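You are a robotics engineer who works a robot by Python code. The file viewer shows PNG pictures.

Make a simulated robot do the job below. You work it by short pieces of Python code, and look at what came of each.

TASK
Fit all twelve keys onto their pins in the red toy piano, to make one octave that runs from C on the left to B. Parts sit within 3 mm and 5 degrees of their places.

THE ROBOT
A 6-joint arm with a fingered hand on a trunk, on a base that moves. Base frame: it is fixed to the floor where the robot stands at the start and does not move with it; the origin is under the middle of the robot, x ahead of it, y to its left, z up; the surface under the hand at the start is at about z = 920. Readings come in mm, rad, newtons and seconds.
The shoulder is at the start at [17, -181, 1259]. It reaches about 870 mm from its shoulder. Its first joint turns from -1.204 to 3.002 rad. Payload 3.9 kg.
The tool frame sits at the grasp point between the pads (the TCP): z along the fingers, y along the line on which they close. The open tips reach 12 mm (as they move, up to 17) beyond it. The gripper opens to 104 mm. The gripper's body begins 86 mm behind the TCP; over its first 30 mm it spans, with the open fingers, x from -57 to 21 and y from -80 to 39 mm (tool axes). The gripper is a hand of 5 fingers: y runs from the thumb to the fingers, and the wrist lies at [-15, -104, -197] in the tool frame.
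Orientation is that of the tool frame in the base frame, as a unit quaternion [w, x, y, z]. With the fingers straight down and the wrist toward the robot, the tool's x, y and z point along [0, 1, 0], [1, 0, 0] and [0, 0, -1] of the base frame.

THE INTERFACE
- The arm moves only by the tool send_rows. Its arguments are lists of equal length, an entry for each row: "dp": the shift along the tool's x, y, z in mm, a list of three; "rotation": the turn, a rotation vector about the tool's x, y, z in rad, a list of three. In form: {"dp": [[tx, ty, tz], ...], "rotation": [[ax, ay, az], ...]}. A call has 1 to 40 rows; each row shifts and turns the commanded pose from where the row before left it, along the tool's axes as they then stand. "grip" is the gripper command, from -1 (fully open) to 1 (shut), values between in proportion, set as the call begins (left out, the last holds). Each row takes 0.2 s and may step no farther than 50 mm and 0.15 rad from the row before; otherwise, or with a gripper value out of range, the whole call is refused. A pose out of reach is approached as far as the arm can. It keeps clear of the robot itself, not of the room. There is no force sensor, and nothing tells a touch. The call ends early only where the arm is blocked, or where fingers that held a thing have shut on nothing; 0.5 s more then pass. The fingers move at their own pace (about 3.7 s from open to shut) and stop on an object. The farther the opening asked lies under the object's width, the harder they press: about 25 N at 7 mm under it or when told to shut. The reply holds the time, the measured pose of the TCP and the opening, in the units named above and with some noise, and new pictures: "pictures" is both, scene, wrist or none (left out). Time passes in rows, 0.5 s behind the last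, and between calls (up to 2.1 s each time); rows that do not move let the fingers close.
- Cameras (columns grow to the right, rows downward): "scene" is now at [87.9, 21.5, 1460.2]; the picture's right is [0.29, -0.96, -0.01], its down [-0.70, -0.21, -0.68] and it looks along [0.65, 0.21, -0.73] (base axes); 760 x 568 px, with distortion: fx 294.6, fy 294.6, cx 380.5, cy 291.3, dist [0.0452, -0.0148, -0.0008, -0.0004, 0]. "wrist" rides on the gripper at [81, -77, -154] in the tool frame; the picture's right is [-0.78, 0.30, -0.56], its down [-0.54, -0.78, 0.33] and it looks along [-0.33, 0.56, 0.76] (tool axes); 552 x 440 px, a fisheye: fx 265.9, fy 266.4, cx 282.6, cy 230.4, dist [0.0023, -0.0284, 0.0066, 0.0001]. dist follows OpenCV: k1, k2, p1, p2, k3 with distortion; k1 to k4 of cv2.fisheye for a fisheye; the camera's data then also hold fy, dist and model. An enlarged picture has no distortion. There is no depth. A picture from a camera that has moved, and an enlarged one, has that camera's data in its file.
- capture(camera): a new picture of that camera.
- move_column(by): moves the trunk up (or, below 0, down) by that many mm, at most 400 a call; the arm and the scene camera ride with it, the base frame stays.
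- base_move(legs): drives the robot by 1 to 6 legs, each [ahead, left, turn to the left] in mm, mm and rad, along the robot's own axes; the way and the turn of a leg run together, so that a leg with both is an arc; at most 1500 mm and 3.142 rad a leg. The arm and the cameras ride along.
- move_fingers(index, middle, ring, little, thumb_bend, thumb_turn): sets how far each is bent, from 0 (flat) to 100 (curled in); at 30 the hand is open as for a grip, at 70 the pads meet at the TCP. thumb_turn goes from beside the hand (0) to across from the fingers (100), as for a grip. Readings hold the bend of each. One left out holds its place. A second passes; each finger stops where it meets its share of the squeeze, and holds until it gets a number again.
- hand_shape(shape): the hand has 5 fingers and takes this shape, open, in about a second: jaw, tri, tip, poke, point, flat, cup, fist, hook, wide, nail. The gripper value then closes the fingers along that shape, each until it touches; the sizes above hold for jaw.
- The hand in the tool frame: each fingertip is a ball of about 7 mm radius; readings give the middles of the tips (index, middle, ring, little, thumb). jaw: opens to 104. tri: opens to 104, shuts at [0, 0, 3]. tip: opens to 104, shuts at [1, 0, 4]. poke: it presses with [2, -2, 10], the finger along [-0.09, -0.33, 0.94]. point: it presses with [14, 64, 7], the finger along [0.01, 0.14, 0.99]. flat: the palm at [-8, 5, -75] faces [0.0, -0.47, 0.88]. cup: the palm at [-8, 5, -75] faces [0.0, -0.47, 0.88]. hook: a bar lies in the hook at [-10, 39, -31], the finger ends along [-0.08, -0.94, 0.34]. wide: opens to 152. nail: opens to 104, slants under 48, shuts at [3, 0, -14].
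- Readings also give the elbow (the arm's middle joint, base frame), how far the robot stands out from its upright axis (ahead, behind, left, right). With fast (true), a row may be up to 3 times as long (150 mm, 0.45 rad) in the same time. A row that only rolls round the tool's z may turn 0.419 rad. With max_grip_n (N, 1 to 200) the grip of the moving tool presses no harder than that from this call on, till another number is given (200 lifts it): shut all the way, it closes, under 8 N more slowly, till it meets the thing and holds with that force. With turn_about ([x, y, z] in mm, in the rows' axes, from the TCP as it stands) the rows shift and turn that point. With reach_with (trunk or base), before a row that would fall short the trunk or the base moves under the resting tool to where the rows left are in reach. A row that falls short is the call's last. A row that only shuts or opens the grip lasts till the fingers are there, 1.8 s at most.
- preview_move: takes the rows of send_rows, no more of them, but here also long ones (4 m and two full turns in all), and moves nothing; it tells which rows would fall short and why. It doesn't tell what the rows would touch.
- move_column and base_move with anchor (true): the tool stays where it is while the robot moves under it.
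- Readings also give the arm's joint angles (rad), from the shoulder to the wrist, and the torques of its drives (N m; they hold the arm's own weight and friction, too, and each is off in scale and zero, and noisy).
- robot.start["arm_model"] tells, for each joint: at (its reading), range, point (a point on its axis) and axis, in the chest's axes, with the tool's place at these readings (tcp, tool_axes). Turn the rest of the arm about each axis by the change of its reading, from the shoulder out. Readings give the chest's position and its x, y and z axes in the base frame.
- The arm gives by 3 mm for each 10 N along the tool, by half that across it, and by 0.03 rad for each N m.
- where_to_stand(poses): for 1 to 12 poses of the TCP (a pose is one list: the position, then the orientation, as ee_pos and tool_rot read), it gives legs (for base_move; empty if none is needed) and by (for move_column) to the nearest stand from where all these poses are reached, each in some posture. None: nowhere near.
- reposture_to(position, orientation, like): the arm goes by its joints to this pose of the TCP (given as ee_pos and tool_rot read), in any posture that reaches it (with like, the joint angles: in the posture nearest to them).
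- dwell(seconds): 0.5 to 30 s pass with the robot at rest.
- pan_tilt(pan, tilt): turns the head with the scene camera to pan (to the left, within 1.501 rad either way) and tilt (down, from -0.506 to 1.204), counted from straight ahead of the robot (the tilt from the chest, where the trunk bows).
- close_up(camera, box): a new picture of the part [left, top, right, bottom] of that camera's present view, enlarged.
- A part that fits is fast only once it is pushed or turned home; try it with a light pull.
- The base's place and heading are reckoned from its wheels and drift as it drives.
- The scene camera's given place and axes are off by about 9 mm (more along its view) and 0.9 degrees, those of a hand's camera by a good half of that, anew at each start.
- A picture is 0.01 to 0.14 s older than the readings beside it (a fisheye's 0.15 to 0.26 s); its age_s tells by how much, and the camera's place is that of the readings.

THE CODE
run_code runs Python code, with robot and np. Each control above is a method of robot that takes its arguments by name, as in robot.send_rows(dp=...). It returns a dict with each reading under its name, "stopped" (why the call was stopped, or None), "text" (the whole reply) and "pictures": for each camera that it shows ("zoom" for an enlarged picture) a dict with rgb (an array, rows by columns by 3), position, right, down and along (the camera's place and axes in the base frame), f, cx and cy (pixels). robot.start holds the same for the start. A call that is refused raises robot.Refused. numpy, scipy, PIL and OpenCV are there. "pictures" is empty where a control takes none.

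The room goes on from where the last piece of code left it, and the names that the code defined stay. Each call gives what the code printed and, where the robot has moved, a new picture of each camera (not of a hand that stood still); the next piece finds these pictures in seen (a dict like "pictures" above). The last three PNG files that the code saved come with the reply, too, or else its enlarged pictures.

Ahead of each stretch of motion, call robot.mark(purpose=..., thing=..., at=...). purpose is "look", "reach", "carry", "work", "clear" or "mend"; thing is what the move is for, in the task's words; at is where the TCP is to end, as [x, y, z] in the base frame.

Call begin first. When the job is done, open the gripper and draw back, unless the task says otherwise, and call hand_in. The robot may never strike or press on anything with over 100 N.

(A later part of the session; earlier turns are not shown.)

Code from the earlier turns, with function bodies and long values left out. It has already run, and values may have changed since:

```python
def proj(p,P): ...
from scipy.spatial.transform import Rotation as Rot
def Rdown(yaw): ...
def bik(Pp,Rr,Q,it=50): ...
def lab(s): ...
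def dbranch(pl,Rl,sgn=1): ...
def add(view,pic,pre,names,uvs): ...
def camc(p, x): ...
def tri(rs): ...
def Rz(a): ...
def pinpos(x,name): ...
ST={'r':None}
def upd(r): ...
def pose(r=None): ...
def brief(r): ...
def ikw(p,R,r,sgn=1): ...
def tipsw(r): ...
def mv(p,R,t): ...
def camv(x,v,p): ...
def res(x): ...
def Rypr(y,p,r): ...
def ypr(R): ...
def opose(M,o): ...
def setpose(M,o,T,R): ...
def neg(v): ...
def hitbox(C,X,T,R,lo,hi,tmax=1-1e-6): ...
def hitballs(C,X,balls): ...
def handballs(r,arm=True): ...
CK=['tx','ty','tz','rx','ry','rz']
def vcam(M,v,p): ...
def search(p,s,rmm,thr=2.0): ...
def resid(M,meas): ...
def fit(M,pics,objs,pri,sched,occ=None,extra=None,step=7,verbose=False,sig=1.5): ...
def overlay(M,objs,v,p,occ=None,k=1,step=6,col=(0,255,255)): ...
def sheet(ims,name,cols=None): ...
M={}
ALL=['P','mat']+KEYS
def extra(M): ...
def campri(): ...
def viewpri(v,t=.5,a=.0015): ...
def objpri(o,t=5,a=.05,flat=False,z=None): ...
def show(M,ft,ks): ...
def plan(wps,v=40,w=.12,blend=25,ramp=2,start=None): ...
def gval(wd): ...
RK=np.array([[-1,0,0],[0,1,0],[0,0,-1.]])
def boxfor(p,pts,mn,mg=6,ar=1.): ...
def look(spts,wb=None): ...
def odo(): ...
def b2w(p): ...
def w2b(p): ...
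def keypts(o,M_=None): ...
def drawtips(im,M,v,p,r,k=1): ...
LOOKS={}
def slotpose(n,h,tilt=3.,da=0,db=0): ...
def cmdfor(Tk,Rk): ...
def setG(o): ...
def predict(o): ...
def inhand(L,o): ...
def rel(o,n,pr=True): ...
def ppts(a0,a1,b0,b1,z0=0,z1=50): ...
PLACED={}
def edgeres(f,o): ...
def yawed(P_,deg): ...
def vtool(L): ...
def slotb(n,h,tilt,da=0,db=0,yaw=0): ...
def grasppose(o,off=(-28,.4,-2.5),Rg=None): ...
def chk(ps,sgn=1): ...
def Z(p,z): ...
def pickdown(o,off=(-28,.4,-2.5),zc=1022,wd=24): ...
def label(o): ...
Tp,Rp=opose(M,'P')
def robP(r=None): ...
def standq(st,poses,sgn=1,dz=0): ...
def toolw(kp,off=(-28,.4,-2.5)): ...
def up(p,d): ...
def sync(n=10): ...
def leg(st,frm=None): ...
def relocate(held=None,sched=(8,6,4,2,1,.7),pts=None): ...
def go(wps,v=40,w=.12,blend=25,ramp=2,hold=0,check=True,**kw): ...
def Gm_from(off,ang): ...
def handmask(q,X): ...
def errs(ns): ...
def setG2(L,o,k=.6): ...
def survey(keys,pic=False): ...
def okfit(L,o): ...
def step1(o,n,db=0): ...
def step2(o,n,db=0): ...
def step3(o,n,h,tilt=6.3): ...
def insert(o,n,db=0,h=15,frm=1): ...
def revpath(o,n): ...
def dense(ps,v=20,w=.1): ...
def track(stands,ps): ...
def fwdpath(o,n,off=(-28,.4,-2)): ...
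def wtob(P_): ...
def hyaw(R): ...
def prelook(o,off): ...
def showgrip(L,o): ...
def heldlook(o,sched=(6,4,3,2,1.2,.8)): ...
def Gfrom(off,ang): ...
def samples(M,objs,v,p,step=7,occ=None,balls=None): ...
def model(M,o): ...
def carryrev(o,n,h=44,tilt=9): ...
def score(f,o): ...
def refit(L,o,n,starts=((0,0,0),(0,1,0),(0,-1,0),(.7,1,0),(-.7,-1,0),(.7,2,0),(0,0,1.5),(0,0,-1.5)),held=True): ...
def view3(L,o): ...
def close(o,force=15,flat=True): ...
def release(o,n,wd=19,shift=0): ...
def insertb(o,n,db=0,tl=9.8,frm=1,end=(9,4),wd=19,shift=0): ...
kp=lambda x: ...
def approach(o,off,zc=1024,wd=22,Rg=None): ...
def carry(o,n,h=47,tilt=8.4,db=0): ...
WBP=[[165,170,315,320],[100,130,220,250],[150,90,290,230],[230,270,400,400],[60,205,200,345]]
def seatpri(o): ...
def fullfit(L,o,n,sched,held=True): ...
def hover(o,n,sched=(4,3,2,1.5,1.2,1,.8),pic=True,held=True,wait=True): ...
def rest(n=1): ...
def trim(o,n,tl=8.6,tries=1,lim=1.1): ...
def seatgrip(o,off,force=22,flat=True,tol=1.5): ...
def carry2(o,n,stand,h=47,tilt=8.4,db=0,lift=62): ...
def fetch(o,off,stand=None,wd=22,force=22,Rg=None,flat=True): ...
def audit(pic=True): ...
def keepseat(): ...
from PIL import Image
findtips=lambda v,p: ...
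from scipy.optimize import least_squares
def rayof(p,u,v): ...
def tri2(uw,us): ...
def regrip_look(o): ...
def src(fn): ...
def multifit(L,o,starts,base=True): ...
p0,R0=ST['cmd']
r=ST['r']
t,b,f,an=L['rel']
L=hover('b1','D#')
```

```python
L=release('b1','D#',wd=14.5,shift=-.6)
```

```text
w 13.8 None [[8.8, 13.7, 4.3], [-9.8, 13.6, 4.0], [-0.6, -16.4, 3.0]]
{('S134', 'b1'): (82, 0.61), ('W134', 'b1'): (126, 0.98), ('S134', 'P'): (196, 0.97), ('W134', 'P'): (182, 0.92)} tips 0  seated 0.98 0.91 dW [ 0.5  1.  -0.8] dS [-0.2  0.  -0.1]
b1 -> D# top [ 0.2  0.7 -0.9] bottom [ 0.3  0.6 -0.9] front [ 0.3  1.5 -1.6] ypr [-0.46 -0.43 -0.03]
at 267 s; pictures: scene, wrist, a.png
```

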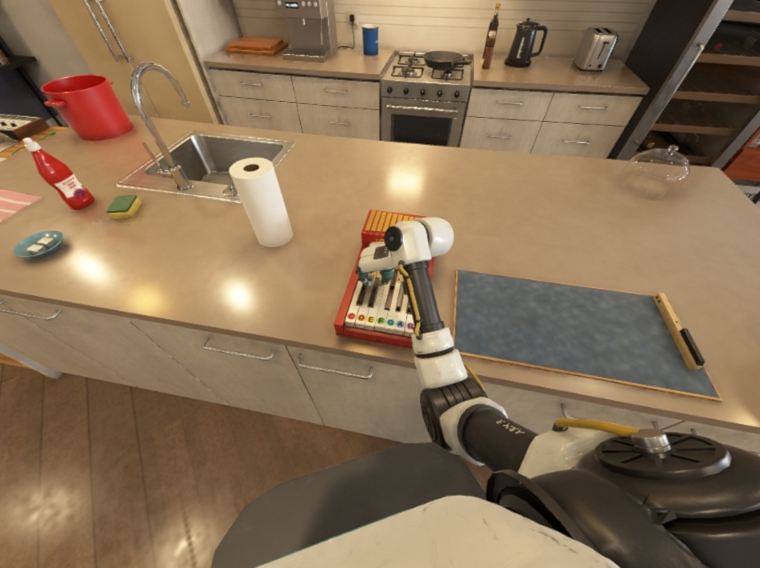

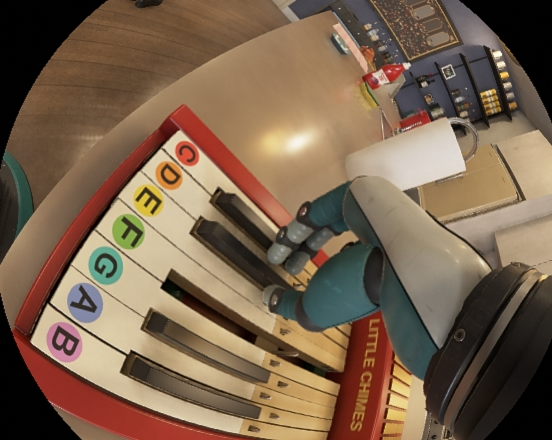

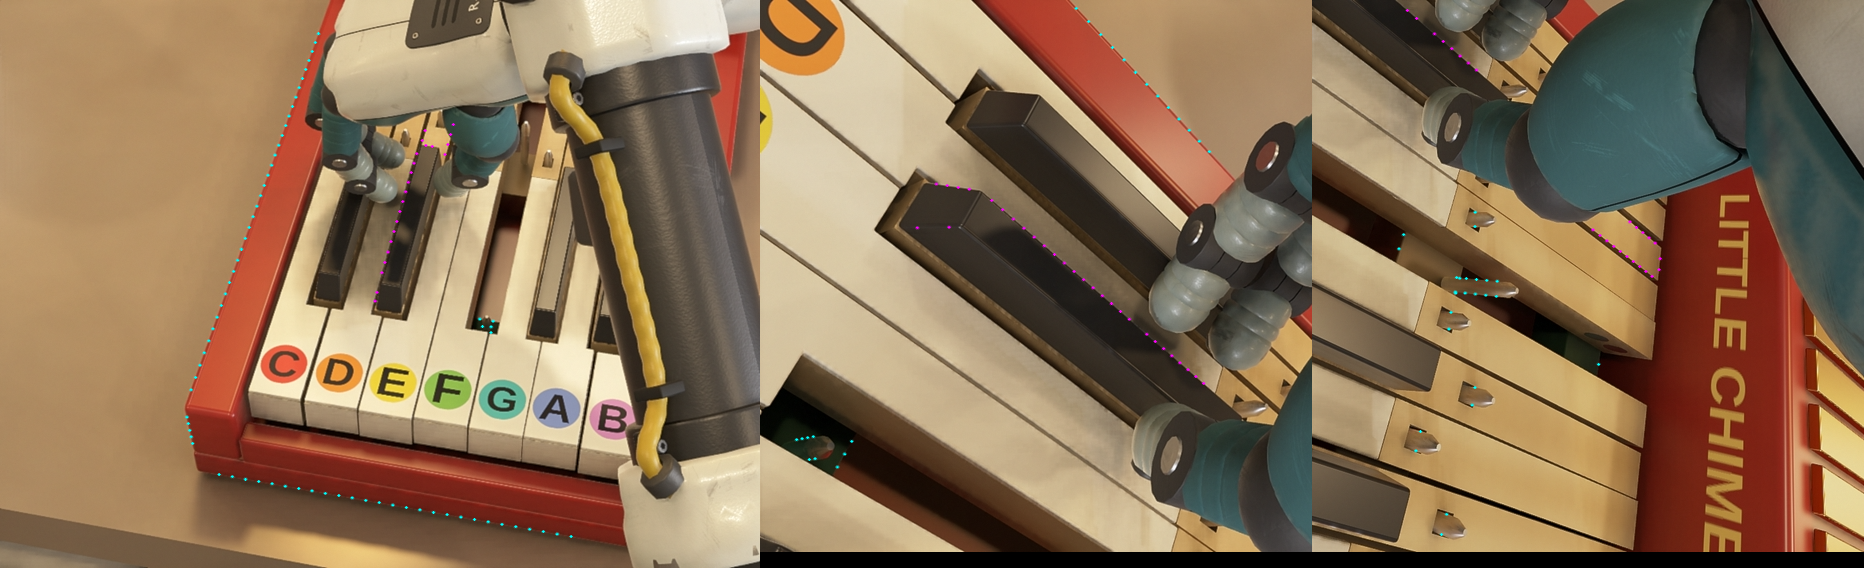

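```python
setpose(M,'b1',*slotb('D#',.5,0))
OF5=(-42.5,1.0,7.2); Rg5=Rot.from_euler('x',2.5,degrees=True).as_matrix()@RK
p0,R0=ST['cmd']
go([(p0+[0,0,14],R0),(Z(p0,1024),Rdown(81))],v=12,w=.09,blend=8,ramp=1)
robot.mark(purpose='reach',thing=label('b5'),at=grasppose('b5',OF5,Rg5)[0].tolist())
r=upd(robot.base_move(legs=[leg((-575,-300,25))])); print('base',r['time'],r['stopped'])
assert not r['stopped']
sync(); relocate()
survey(['b5'])
La=audit()
```

```text
rows 5 t 268.4 pos [ 634.1  445.8 1025.2] err [ 1.4 -0.9  1.2] [ 0.01  0.11 -0.06] w 13.8 trunk 9.0 q [ 0.62  0.05  1.6   0.63 -1.83 -0.82]
base 271.2 None
aim-reading [-0.4 -0.3  0.2] [ 0.09 -0.13 -0.04] aim-tracked [ -20.2 -246.8    1. ] rms 0.26
o135.x=0.52(0.40)  o135.y=-0.86(0.46)  o135.yaw=-0.25(0.03)  S135.tx=-0.00(0.30)  S135.ty=-0.07(0.28)  S135.tz=-0.09(0.27)  S135.rx=0.00(0.02)  S135.ry=0.00(0.03)  S135.rz=-0.00(0.03)
{('S135', 'P'): (335, 0.93), ('S135', 'C'): (231, 1.0), ('S135', 'D'): (227, 1.0), ('S135', 'E'): (282, 1.0), ('S135', 'F'): (380, 0.97), ('S135', 'G'): (213, 1.0), ('S135', 'A'): (221, 0.98), ('S135', 'B'): (284, 0.96), ('S135', 'b1'): (175, 0.95), ('S135', 'b2'): (173, 0.66), ('S135', 'b3'): (179, 0.98), ('S135', 'b4'): (181, 0.99)} [-575.3 -303.2   24.8]
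b5 [-0.  0. -0.] [-0. -0. -0.] (243, 0.8)
C [-0.3  0.2  0.5] [-0.1 -0.  -0.3] (272, 0.98) | C# [0.1 0.1 0.5] [ 0.3 -0.   0.2] (172, 0.98) | D [-0.1  0.2  0.5] [ 0.2 -0.  -0.6] (268, 0.97) | D# [-0.4 -0.2  0.5] [-0.1  0.   0.3] (178, 0.98) | E [-0.5 -0.2  0.5] [-0.  -0.  -1.6] (334, 0.99) | F [ 0.4 -0.2  0.5] [ 0.1 -0.  -0.3] (436, 0.99) | G [0.  0.1 0.5] [ 0.1 -0.  -0.5] (267, 1.0) | G# [-0.4 -0.1  0.5] [-0.   0.  -0.5] (185, 0.99) | A [0.2 0.  0.5] [-0.   0.  -0.9] (256, 0.98) | A# [ 0.4 -0.2  0.5] [ 0.2 -0.   0.1] (188, 0.95) | B [-0.5 -0.5  0.5] [-0.  -0.  -0.3] (333, 0.99) |
at 271 s; pictures: scene, wrist, 1333_zoom.png, 1335_zoom.png, 1336_zoom.png
```

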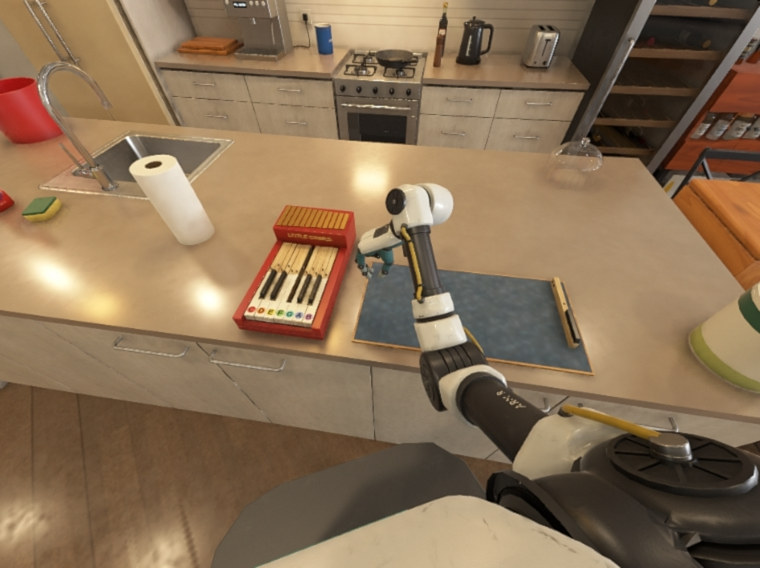

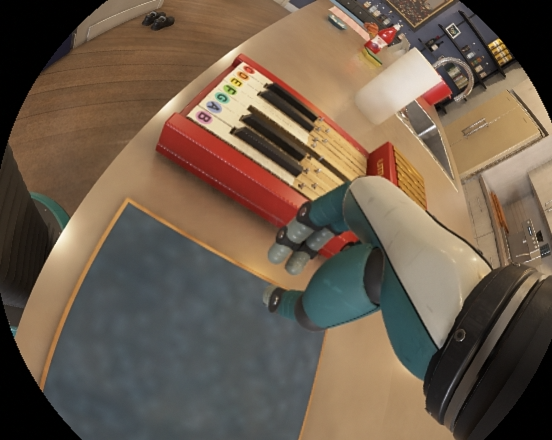

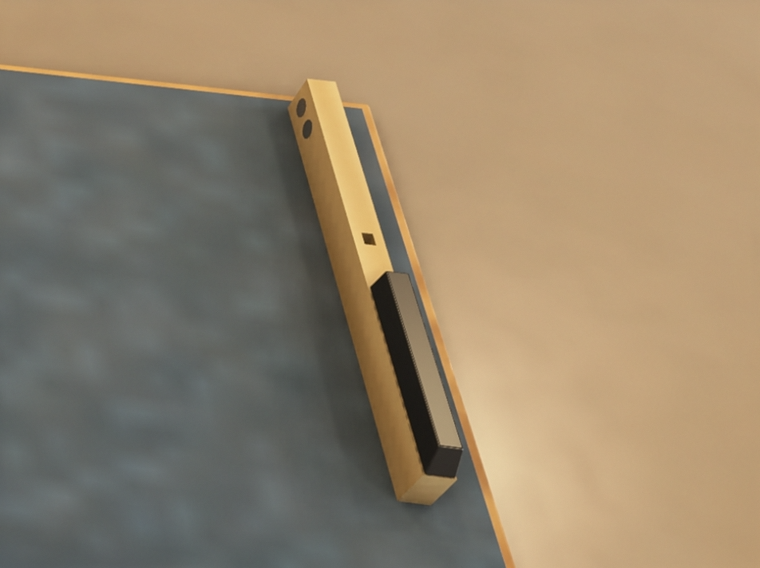

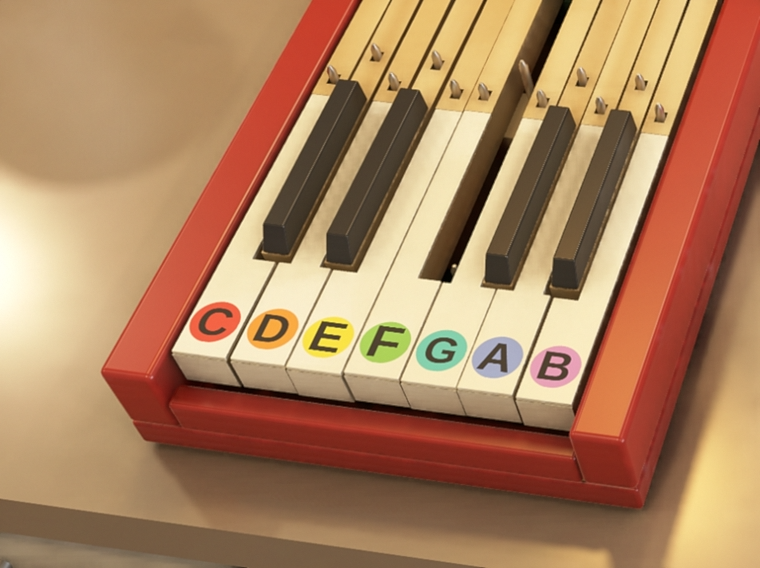

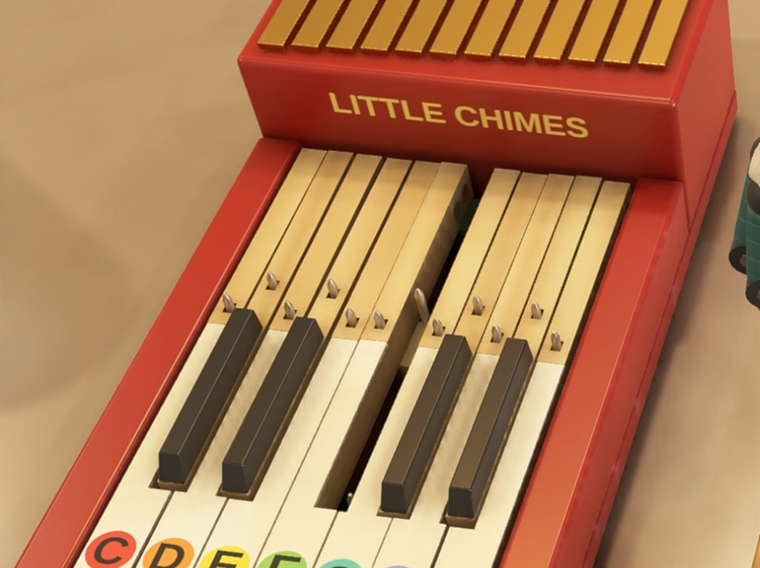

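```python
keepseat()
z=robot.close_up(camera='scene',box=[600,260,760,410])['pictures']['zoom']
Image.fromarray(z['rgb']).save('z.png')
gp,Rg_=grasppose('b5',OF5,Rg5)
print('grasp',gp.round(), 'wrist',(gp+Rg_@[-15,-104,-197]).round(),'cam',(gp+Rg_@[81,-77,-154]).round())
print({k:ST['r'][k] for k in ST['r'] if k not in ('text','pictures')})
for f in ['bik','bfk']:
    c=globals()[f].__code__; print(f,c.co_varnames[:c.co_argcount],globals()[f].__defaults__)
Image.fromarray(robot.start['pictures']['scene']['rgb']).save('s0.png')
print(LOOKS[103]['r']['elbow'],LOOKS[103]['r']['ee_pos'],LOOKS[103]['r'].get('chest'))
```

```text
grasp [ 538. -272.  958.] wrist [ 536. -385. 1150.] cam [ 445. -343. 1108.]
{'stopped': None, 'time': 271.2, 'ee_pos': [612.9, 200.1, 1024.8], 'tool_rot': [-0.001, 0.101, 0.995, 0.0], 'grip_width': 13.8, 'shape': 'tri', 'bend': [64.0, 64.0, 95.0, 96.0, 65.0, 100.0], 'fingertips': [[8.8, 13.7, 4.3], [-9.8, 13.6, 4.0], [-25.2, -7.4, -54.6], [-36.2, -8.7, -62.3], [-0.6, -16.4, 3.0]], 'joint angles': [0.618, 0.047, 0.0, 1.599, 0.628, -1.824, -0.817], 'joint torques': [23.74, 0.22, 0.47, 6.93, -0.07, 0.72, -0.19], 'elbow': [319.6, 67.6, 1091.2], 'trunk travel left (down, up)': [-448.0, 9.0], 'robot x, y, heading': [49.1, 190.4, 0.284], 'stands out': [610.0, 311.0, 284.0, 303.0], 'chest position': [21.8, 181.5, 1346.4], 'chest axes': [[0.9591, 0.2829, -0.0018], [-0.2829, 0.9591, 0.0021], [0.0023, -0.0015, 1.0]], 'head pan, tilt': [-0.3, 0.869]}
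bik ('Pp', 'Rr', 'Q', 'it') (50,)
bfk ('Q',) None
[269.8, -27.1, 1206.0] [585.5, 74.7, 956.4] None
at 271 s; pictures: z.png, s0.png
```

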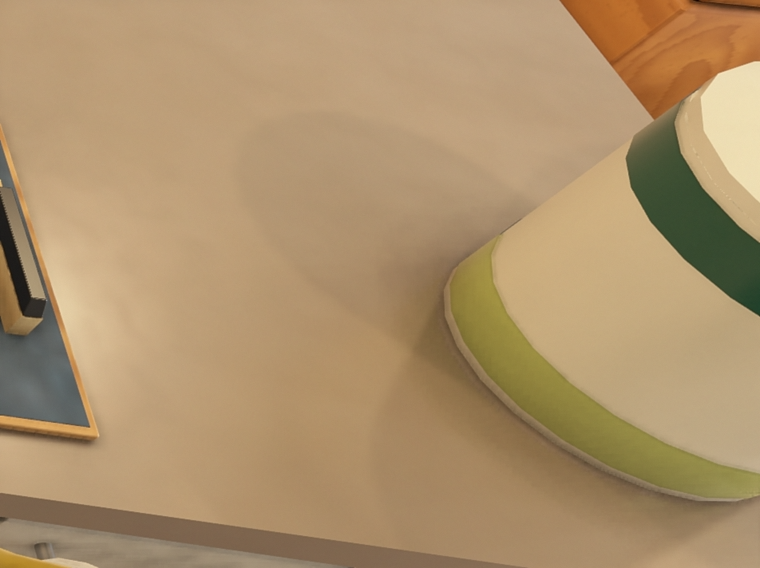

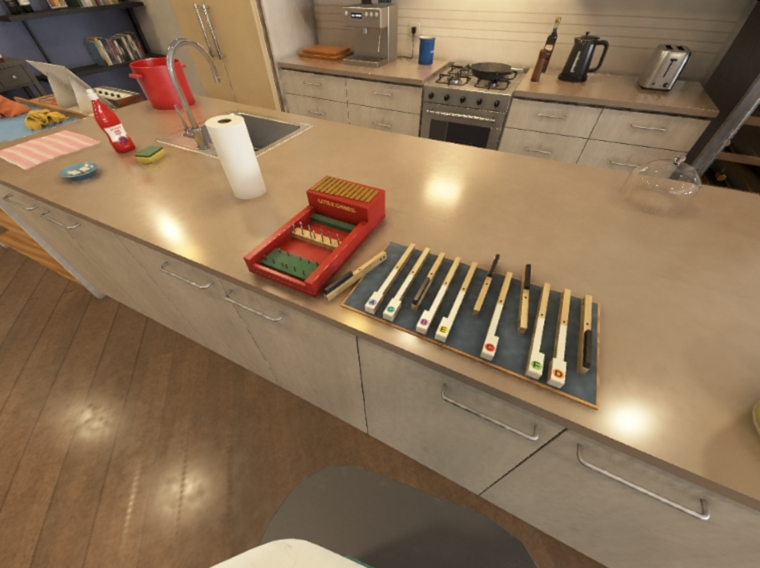

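```python
o_,d_=rayof(z,445,300); print('can edge',(o_+d_*(925-o_[2])/d_[2]).round())
gp,R=grasppose('b5',OF5,Rg5); u=-R[:,2]
robot.mark(purpose='reach',thing=label('b5'),at=gp.tolist())
go([(Z(gp+u*30,1008),R),(gp+u*18,R)],v=32,blend=[20],ramp=3,hold=3,grip=gval(22))
L=prelook('b5',OF5)
if np.abs(L['e']).max()<4.5:
    go([(gp-L['e']*[.7,.6,.6],R)],v=7,ramp=1,hold=3)
    L=prelook('b5',OF5)
showgrip(L,'b5')
```

```text
can edge [ 487. -538.  925.]
rows 22 t 275.7 pos [ 538.1 -273.1  977.5] err [ 0.7 -0.4  1.7] [ 0.25 -0.06 -0.01] w 20.7 trunk 9.0 q [ 0.21  1.17  1.07  1.81 -1.58 -1.6 ]
hand at [-41.4   2.5  26.8] [-0.35 -0.16 -2.66] {('S138', 'b5'): (184, 0.83), ('W138', 'b5'): (391, 0.86)}
vis-cmd [1.  2.4 1.7]
rows 7 t 277.2 pos [ 536.6 -273.4  957.4] err [ 0.  -0.2  0.6] [ 0.25 -0.06 -0.01] w 20.7 trunk 9.0 q [ 0.24  1.12  1.01  1.75 -1.59 -1.64]
hand at [-41.7   1.5   7.4] [-0.33 -0.12 -2.5 ] {('S139', 'b5'): (166, 0.73), ('W139', 'b5'): (391, 0.94)}
vis-cmd [1.5 2.  1.3]
at 277 s; pictures: scene, wrist, a.png
```

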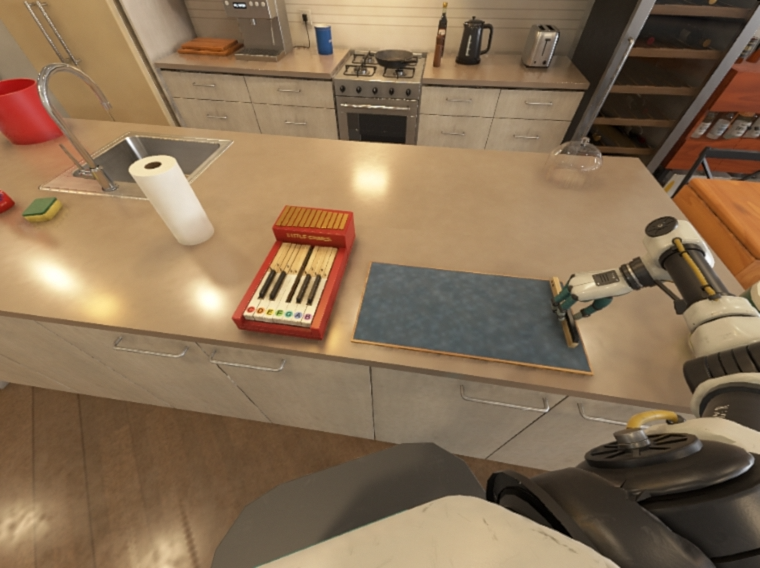

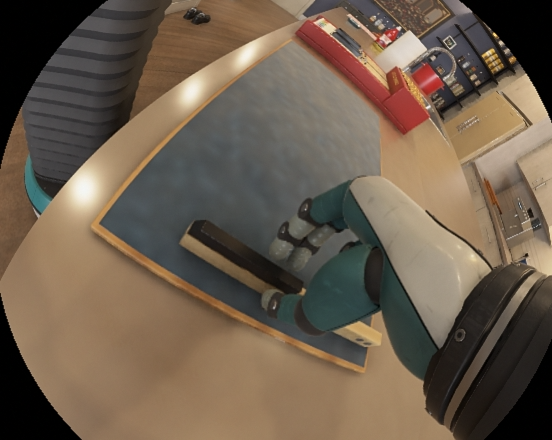

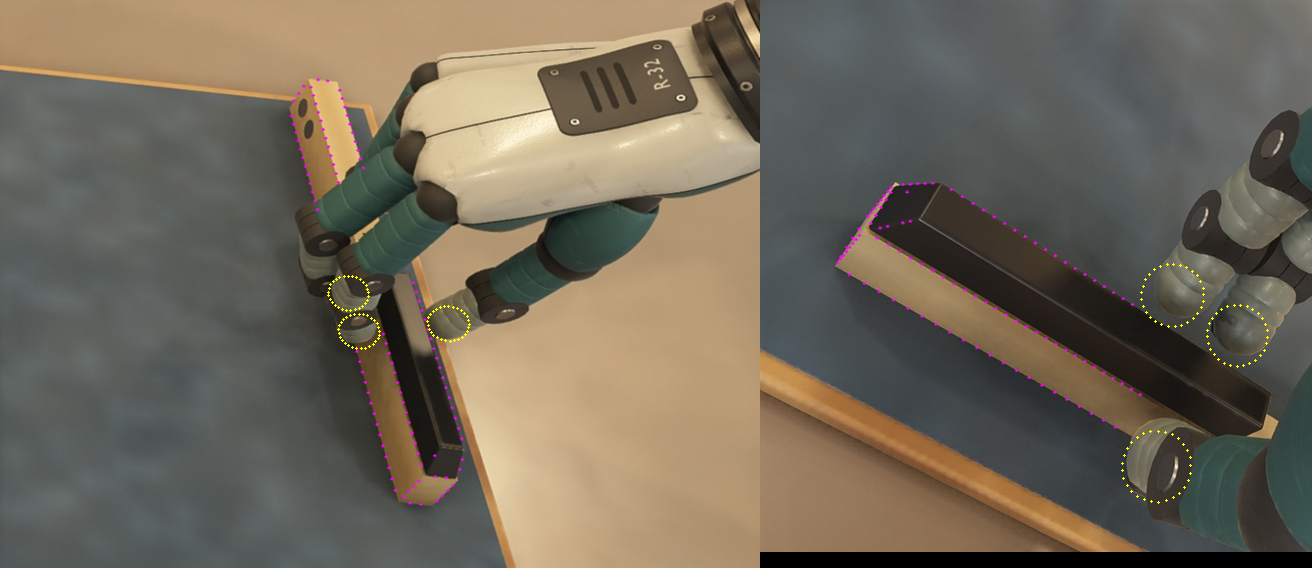

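```python
r=upd(robot.send_rows(dp=[[0,0,0]]*2,rotation=[[0,0,0]]*2,grip=gval(4.5),max_grip_n=16))
print(r['time'],r['ee_pos'],[r['fingertips'][k] for k in (0,1,4)],r['grip_width'])
pw=L['wv']; L=look([keypts('b5')],WBP)
pr={**viewpri(L['sv'],.7,.0015),**objpri('b5',2,.05)}; pr['b5.pit']=(None,.004); pr['b5.rol']=(None,.01); pr['b5.z']=(None,.5)
for k,sd in zip(CK,[.4]*3+[.001]*3): M[L['wv']+'.'+k]=M[pw+'.'+k]; pr[L['wv']+'.'+k]=(M[pw+'.'+k],sd)
f_=fit(M,L['pics'],['b5'],pr,(3,2,1.5,1,.8),occ=ALL); L['ih']=inhand(L,'b5'); print(f_['st'],L['ih'])
showgrip(L,'b5')
print(track([(-580,b_,h_) for b_ in (-100,-140,-180,-240,-303) for h_ in (25,)],fwdpath('b5','F#',OF5)[:2]))
```

```text
278.9 [536.6, -273.4, 957.3] [[7.9, 11.2, 4.1], [-9.0, 11.8, 3.1], [0.8, -9.7, 2.8]] 8.7
{('S140', 'b5'): (174, 0.86), ('W140', 'b5'): (395, 0.93)} (array([-42.1,  -0.4,   6.7]), array([-0.65,  0.1 , -4.61]))
(array([ 0.219,  0.109,  0.016, -0.092, -0.171]), array([ 90.36 ,  96.04 , 101.4  , 101.882,  82.795]), array([1066.994, 1077.502, 1091.117, 1116.253, 1150.426]))
at 279 s; pictures: scene, wrist, a.png
```

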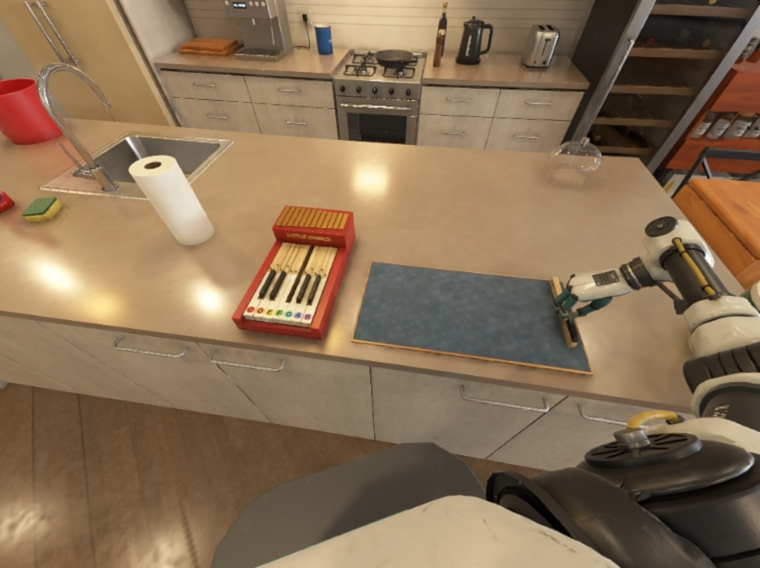

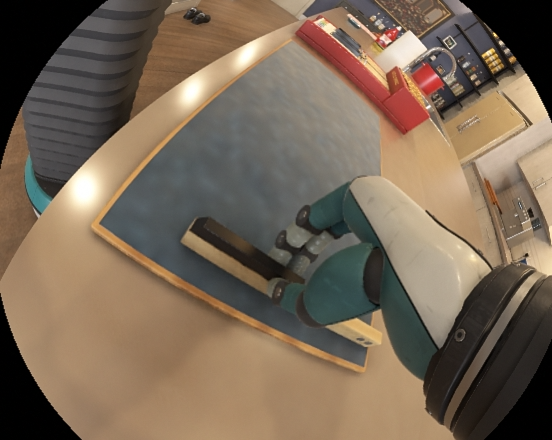

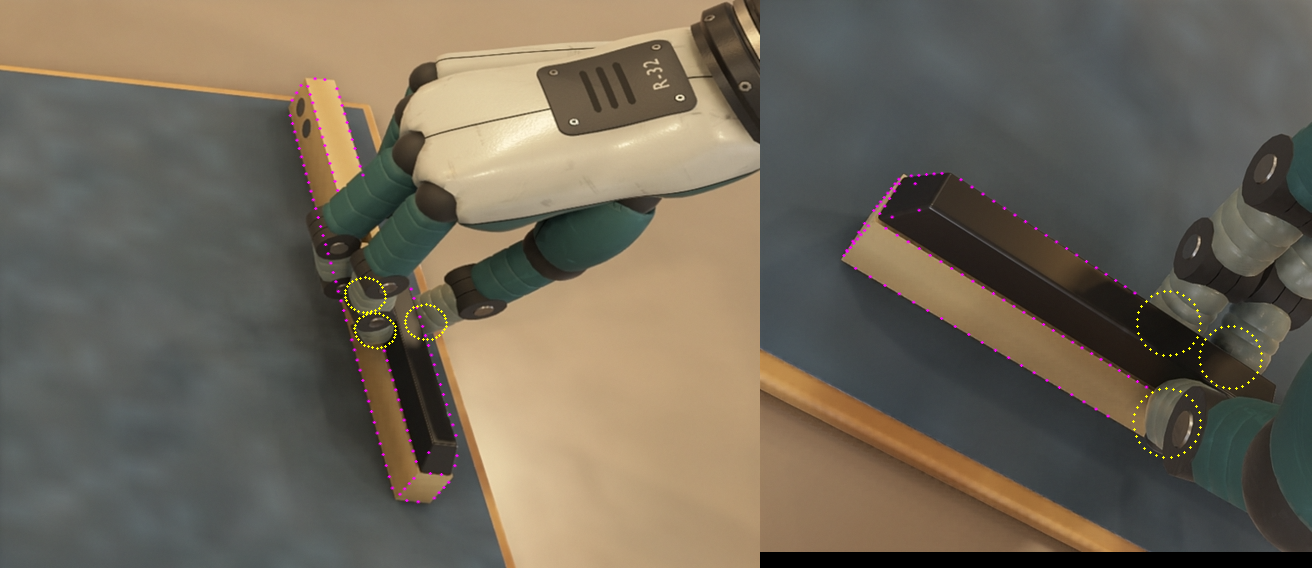

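```python
ih=L['ih']; Gfrom(ih[0]+[0,.5,.3],ih[1]+[0,4,0])
robot.mark(purpose='carry',thing=label('b5'),at=cmdfor(*slotb('F#',14,6))[0].tolist())
p0,R0=ST['cmd']
go([(p0+[0,0,22],R0)],v=8,ramp=2,hold=2)
r=ST['r']; print([r['fingertips'][k] for k in (0,1,4)],r['grip_width'])
pw=L['wv']; predict('b5'); L=look([keypts('b5')],WBP)
for k in CK: M[L['wv']+'.'+k]=M[pw+'.'+k]
L=multifit(L,'b5',[((-42.2,.2,7),(-.5,p_,-4.5)) for p_ in (1,3,5,7,9)],base=False)
showgrip(L,'b5')
```

```text
rows 7 t 280.6 pos [ 536.3 -271.8  977.9] err [-0.3  1.4 -0.9] [ 0.26  0.05 -0.01] w 8.2 trunk 9.0 q [ 0.2   1.18  1.07  1.82 -1.58 -1.6 ]
[[8.8, 9.6, 2.9], [-8.0, 10.7, 3.3], [0.8, -9.7, 2.8]] 8.2
471 (array([-41.8,   0.2,   6.1]), array([ 1.89,  3.28, -3.64])) {('S141', 'b5'): (168, 0.76), ('W141', 'b5'): (381, 0.9)}
469 (array([-41.8,   0.2,   6.1]), array([ 1.89,  3.27, -3.65])) {('S141', 'b5'): (168, 0.76), ('W141', 'b5'): (383, 0.89)}
468 (array([-41.8,   0.2,   6.1]), array([ 1.89,  3.27, -3.64])) {('S141', 'b5'): (169, 0.76), ('W141', 'b5'): (382, 0.89)}
at 281 s; pictures: scene, wrist, a.png
```

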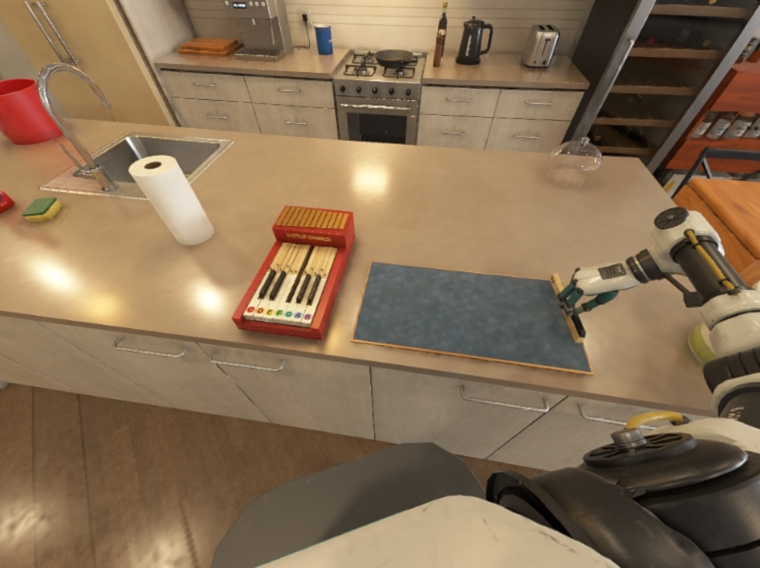

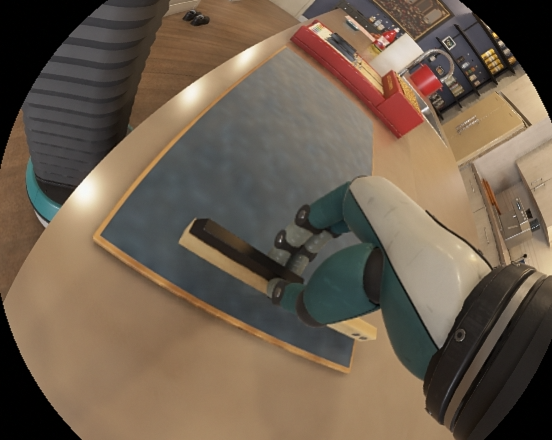

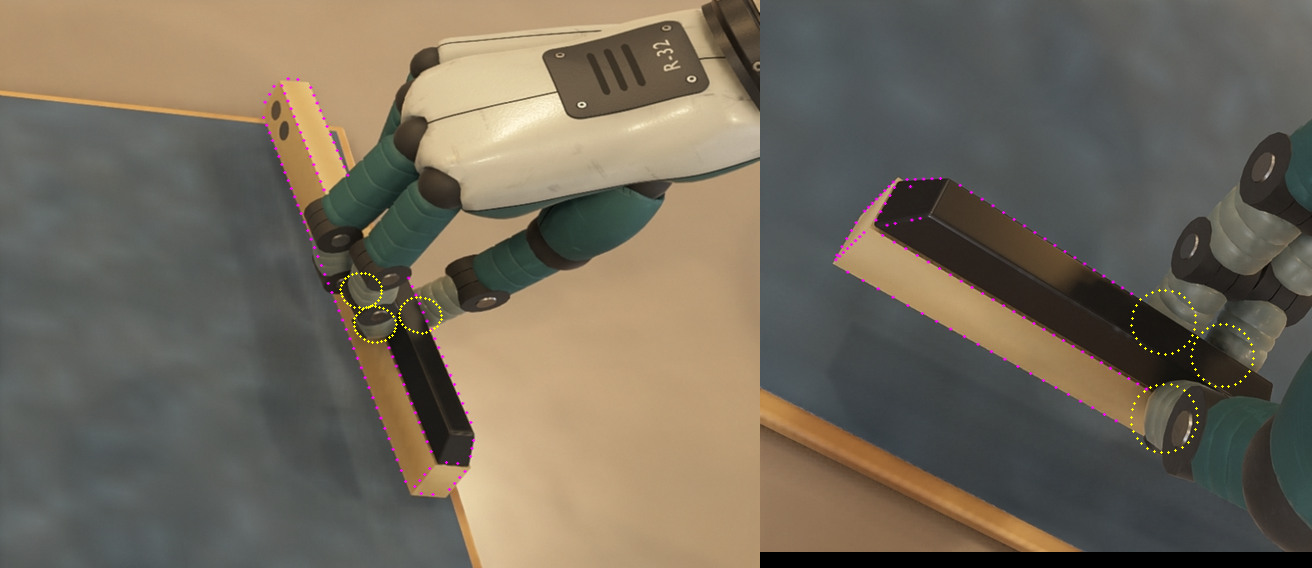

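```python
p0,R0=ST['cmd']
go([(p0+[0,0,42],R0)],v=16,ramp=2)
setpose(M,'b5',np.zeros(3),np.eye(3))
r=upd(robot.base_move(legs=[leg((-586,-118,27.3))])); print('base',r['time'],r['stopped'],r['grip_width'])
assert not r['stopped']
sync(); relocate('b5')
EM=np.array([2.4,-1.6,1.7])
Gfrom(np.array((-42,.4,6.5)),np.array((1.5,4,-3.8))); predict('b5'); L=look([keypts('b5')],WBP)
L=multifit(L,'b5',[((-42,.4,6.5),(y,p_,-3.8)) for p_ in (3,5,7) for y in (-1,2)],base=False)
st=L['f']['st']
if st[(L['wv'],'b5')][1]>.8 and L['ih'][1][1]<9:
    Gfrom(L['ih'][0],L['ih'][1]+[0,.5,0])
    go([cmdfor(*slotb('B',58,5,da=-12,db=-55)),cmdfor(*slotb('F#',58,8,da=-5,db=-5)),cmdfor(*slotb('F#',45,9.5,da=-.5))],v=24,w=.06,blend=[30,8],ramp=3,hold=4)
    L=hover('b5','F#')
else: showgrip(L,'b5')
```

```text
rows 5 t 281.9 pos [ 536.7 -272.6 1020.9] err [0.1 0.6 0.1] [ 0.02 -0.16  0.1 ] w 8.3 trunk 9.0 q [ 0.15  1.29  1.15  1.94 -1.57 -1.54]
base 284.1 None 8.3
aim-reading [-0.7  0.8 -0. ] [0.09 0.03 0.03] aim-tracked [ 35.3 210.4  -0.4] rms 0.26
o142.x=1.09(0.39)  o142.y=-1.11(0.47)  o142.yaw=-0.31(0.03)  S142.tx=-0.00(0.30)  S142.ty=-0.21(0.27)  S142.tz=-0.25(0.25)  S142.rx=-0.00(0.02)  S142.ry=-0.00(0.03)  S142.rz=0.00(0.03)
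{('S142', 'P'): (497, 0.9), ('S142', 'C'): (236, 1.0), ('S142', 'D'): (245, 0.98), ('S142', 'E'): (281, 0.99), ('S142', 'F'): (386, 0.99), ('S142', 'G'): (342, 1.0), ('S142', 'A'): (334, 1.0), ('S142', 'B'): (417, 0.84), ('S142', 'b1'): (176, 0.81), ('S142', 'b2'): (175, 0.98), ('S142', 'b3'): (181, 0.74), ('S142', 'b4'): (196, 0.82)} [-590.8 -119.6   27.6]
479 (array([-42.1,  -0.4,   7.9]), array([ 1.08,  4.98, -2.95])) {('S143', 'b5'): (190, 0.68), ('W143', 'b5'): (389, 0.9)}
479 (array([-42.1,  -0.4,   7.9]), array([ 1.07,  4.99, -2.95])) {('S143', 'b5'): (190, 0.68), ('W143', 'b5'): (389, 0.9)}
479 (array([-42.1,  -0.4,   7.9]), array([ 1.07,  4.99, -2.95])) {('S143', 'b5'): (189, 0.68), ('W143', 'b5'): (389, 0.9)}
rows 28 t 289.9 pos [ 630.7  403.5 1019.6] err [ 1.6  0.5 -0.1] [ 0.09 -0.04 -0.02] w 5.3 trunk 9.0 q [ 0.47  0.03  1.79  0.52 -1.66 -0.96]
{('S144', 'P'): (237, 0.94), ('S144', 'b5'): (92, 0.72), ('W144', 'P'): (223, 0.77), ('W144', 'b5'): (139, 0.43)} tips 0  seated 0.91 0.96 dW [ 0.7  0.2 -0.7] dS [ 0.1 -0.1 -0.1]
vis-cmd [ 3.9 -0.8  0.3] [0.07 0.16 0.2 ]
in hand [-34.1  -6.2  11.1] [ 1.15  2.14 -4.62]
b5 -> F# top [-8.9  6.5 40.2] bottom [-4.5  6.  40.7] front [-2.   5.8 18.4] ypr [  0.08 -12.68  -1.58]
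at 290 s; pictures: scene, wrist, a.png
```

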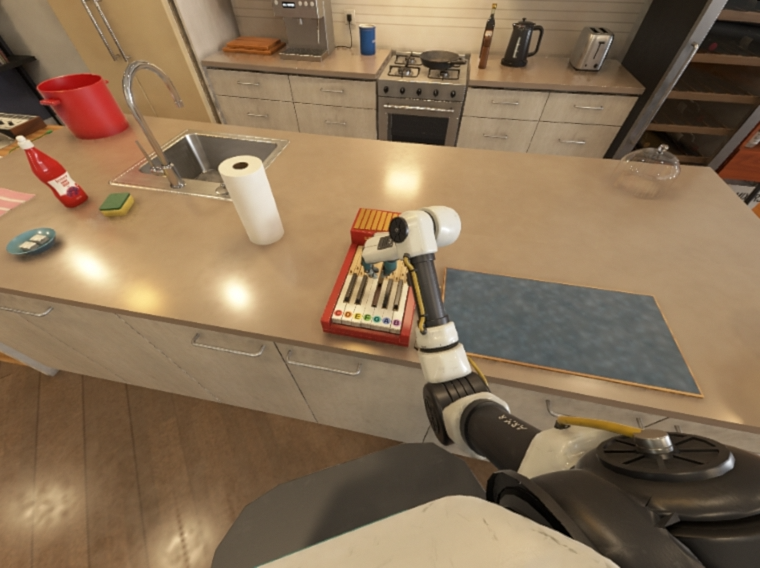

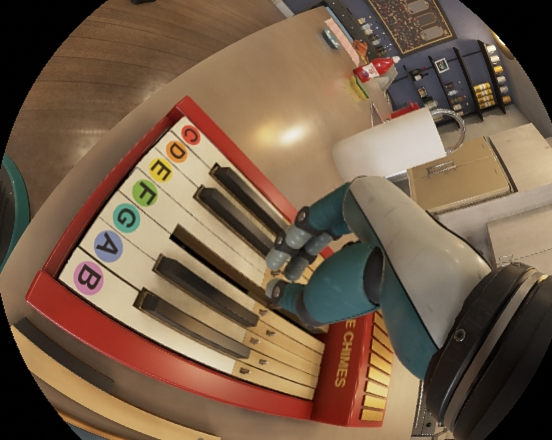

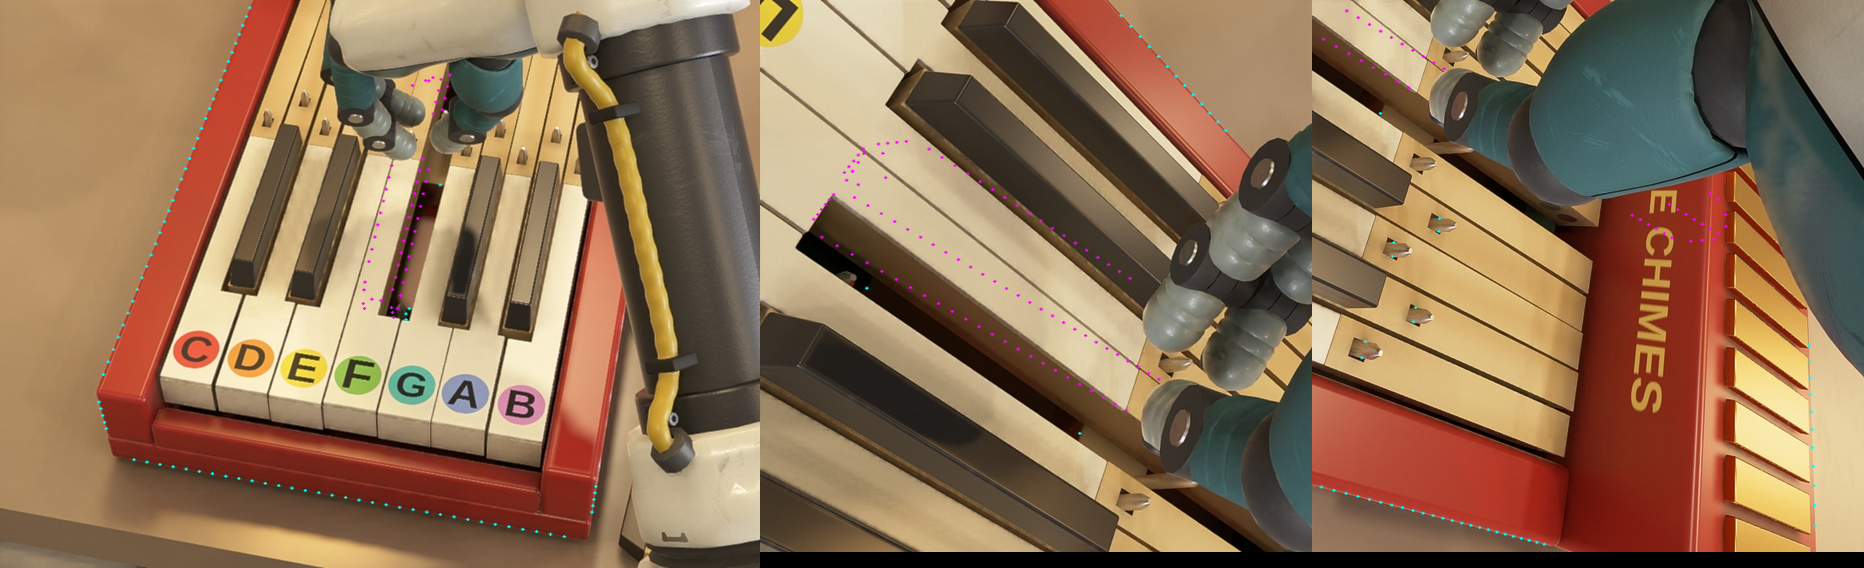

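```python
zs=robot.close_up(camera='scene',box=[360,250,500,355])['pictures']['zoom']
zw1=robot.close_up(camera='wrist',box=[0,290,150,440])['pictures']['zoom']
zw2=robot.close_up(camera='wrist',box=[110,290,300,440])['pictures']['zoom']
Image.fromarray(zs['rgb']).save('z1.png'); Image.fromarray(zw1['rgb']).save('z2.png'); Image.fromarray(zw2['rgb']).save('z3.png')
```

```text
at 290 s; pictures: z1.png, z2.png, z3.png
```

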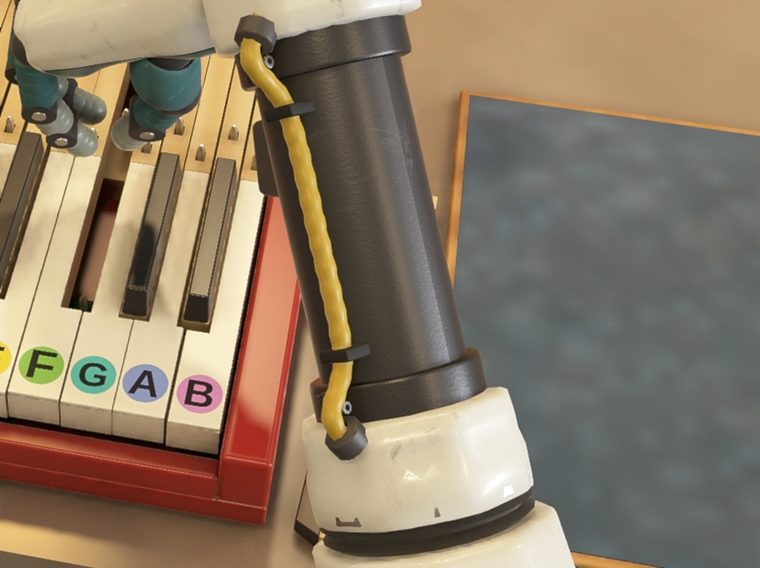

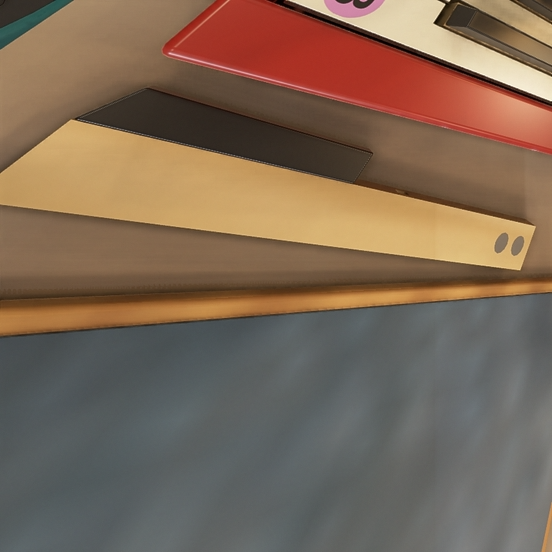

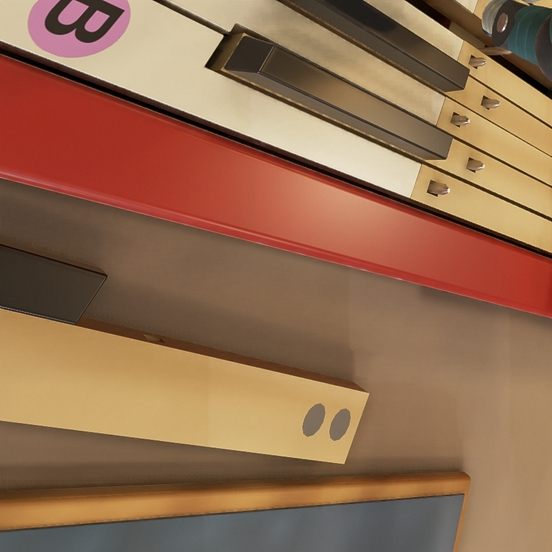

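```python
wv,sv=L['wv'],L['sv']
def onplane(v,p,uv,zP):
    c=vcam(M,v,p)
    r_=least_squares(lambda x:proj(c,Tp+Rp@np.r_[x,zP])[0]-np.array(uv),[-60,-150]); return r_.x
zt=-31+12.45
pts={'tail top':(zw1,(536,226),zt),'tail bot':(zw1,(520,270),zt),'front top':(zw1,(72,119),zt),'blk rear':(zw1,(372,153),zt-1.7),'blk front':(zw1,(149,88),zt-1.7),
     'tail top2':(zw2,(369,393),zt),'tail bot2':(zw2,(345,463),zt),'rim1':(zw2,(470,475),-27),'rim2':(zw2,(5,492),-27),'rim3':(zw1,(5,302),-27)}
for k,(p,uv,z_) in pts.items(): print(k,onplane(wv,p,uv,z_).round(1))
a=onplane(wv,zw2,(369,393),zt); b_=onplane(wv,zw1,(72,119),zt); print(np.linalg.norm(a-b_))
dx=np.r_[(a-b_)/np.linalg.norm(a-b_),0]; yaw=np.arctan2(dx[1],dx[0])
Rk=Rp@Rot.from_euler('ZYX',[yaw,0,-np.pi/2]).as_matrix(); Tk=Tp+Rp@(np.r_[a,zt-6.22]-dx*91.6)
setpose(M,'b5',Tk,Rk)
pics=[(wv,zw1),(wv,zw2),(sv,zs)]
pr=objpri('b5',2,.03); pr['b5.pit']=(0,.001); pr['b5.rol']=(-np.pi/2,.002)
print(fit(M,pics,['b5'],pr,(2,1.5,1,.8),occ=ALL)['st'])
T_,R_=opose(M,'b5'); print(Rp.T@(T_-Tp),np.degrees(ypr(Rp.T@R_)))
sheet([overlay(M,['b5'],v,p) for v,p in pics],'a.png')
for k in PLACED: rel(k,PLACED[k])
```

```text
tail top [  33.6 -146.1]
tail bot [  31.8 -165.7]
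front top [-170.1 -130. ]
blk rear [ -82.  -125.5]
blk front [-162.6 -118.9]
tail top2 [  33.3 -146.1]
tail bot2 [  32.2 -165.5]
rim1 [ 117.6 -173.3]
rim2 [ -72.3 -172.4]
rim3 [-148.  -172.7]
204.01883605581844
{('W144', 'b5'): (188, 0.71)}
[ -60.837 -139.506  -28.491] [ -4.488   0.002 -90.011]
A -> A top [-0.   0.1  0.5] bottom [-0.  -0.4  0.5] front [-0.  -0.4  0.5] ypr [ 0.03 -0.   -1.36]
G -> G top [-0.2  0.   0.5] bottom [-0.2 -0.5  0.5] front [-0.2 -0.7  0.4] ypr [ 0.1  -0.02 -1.61]
B -> B top [-0.8 -0.3  0.5] bottom [-0.8 -0.3  0.5] front [-0.8 -0.3  0.4] ypr [ 0.03 -0.01  0.2 ]
b3 -> G# top [-0.7 -0.1  0.5] bottom [-0.7 -0.2  0.5] front [-0.7 -0.1  0.5] ypr [-0.03  0.   -0.43]
b4 -> A# top [0.5 0.1 0.5] bottom [ 0.5 -0.   0.5] front [ 0.5 -0.2  0.5] ypr [ 0.07 -0.   -0.28]
F -> F top [ 0.1 -0.1  0.5] bottom [ 0.1 -0.3  0.5] front [ 0.1 -0.5  0.5] ypr [ 0.11 -0.01 -0.56]
E -> E top [-0.9 -0.3  0.5] bottom [-0.9 -0.7  0.5] front [-0.9 -0.6  0.5] ypr [-0.03  0.01 -1.06]
D -> D top [-0.5  0.2  0.5] bottom [-0.5 -0.2  0.5] front [-0.5 -0.6  0.5] ypr [ 0.17 -0.01 -0.97]
C -> C top [-0.7  0.2  0.5] bottom [-0.7 -0.   0.5] front [-0.7  0.3  0.5] ypr [-0.14  0.01 -0.47]
b2 -> C# top [0.1 0.1 0.5] bottom [0.1 0.2 0.5] front [ 0.1 -0.4  0.4] ypr [ 0.34 -0.03  0.28]
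b1 -> D# top [-0.4 -0.1  0.5] bottom [-0.5 -0.   0.5] front [-0.5  0.2  0.5] ypr [-0.13  0.01  0.24]
at 290 s; pictures: a.png
```

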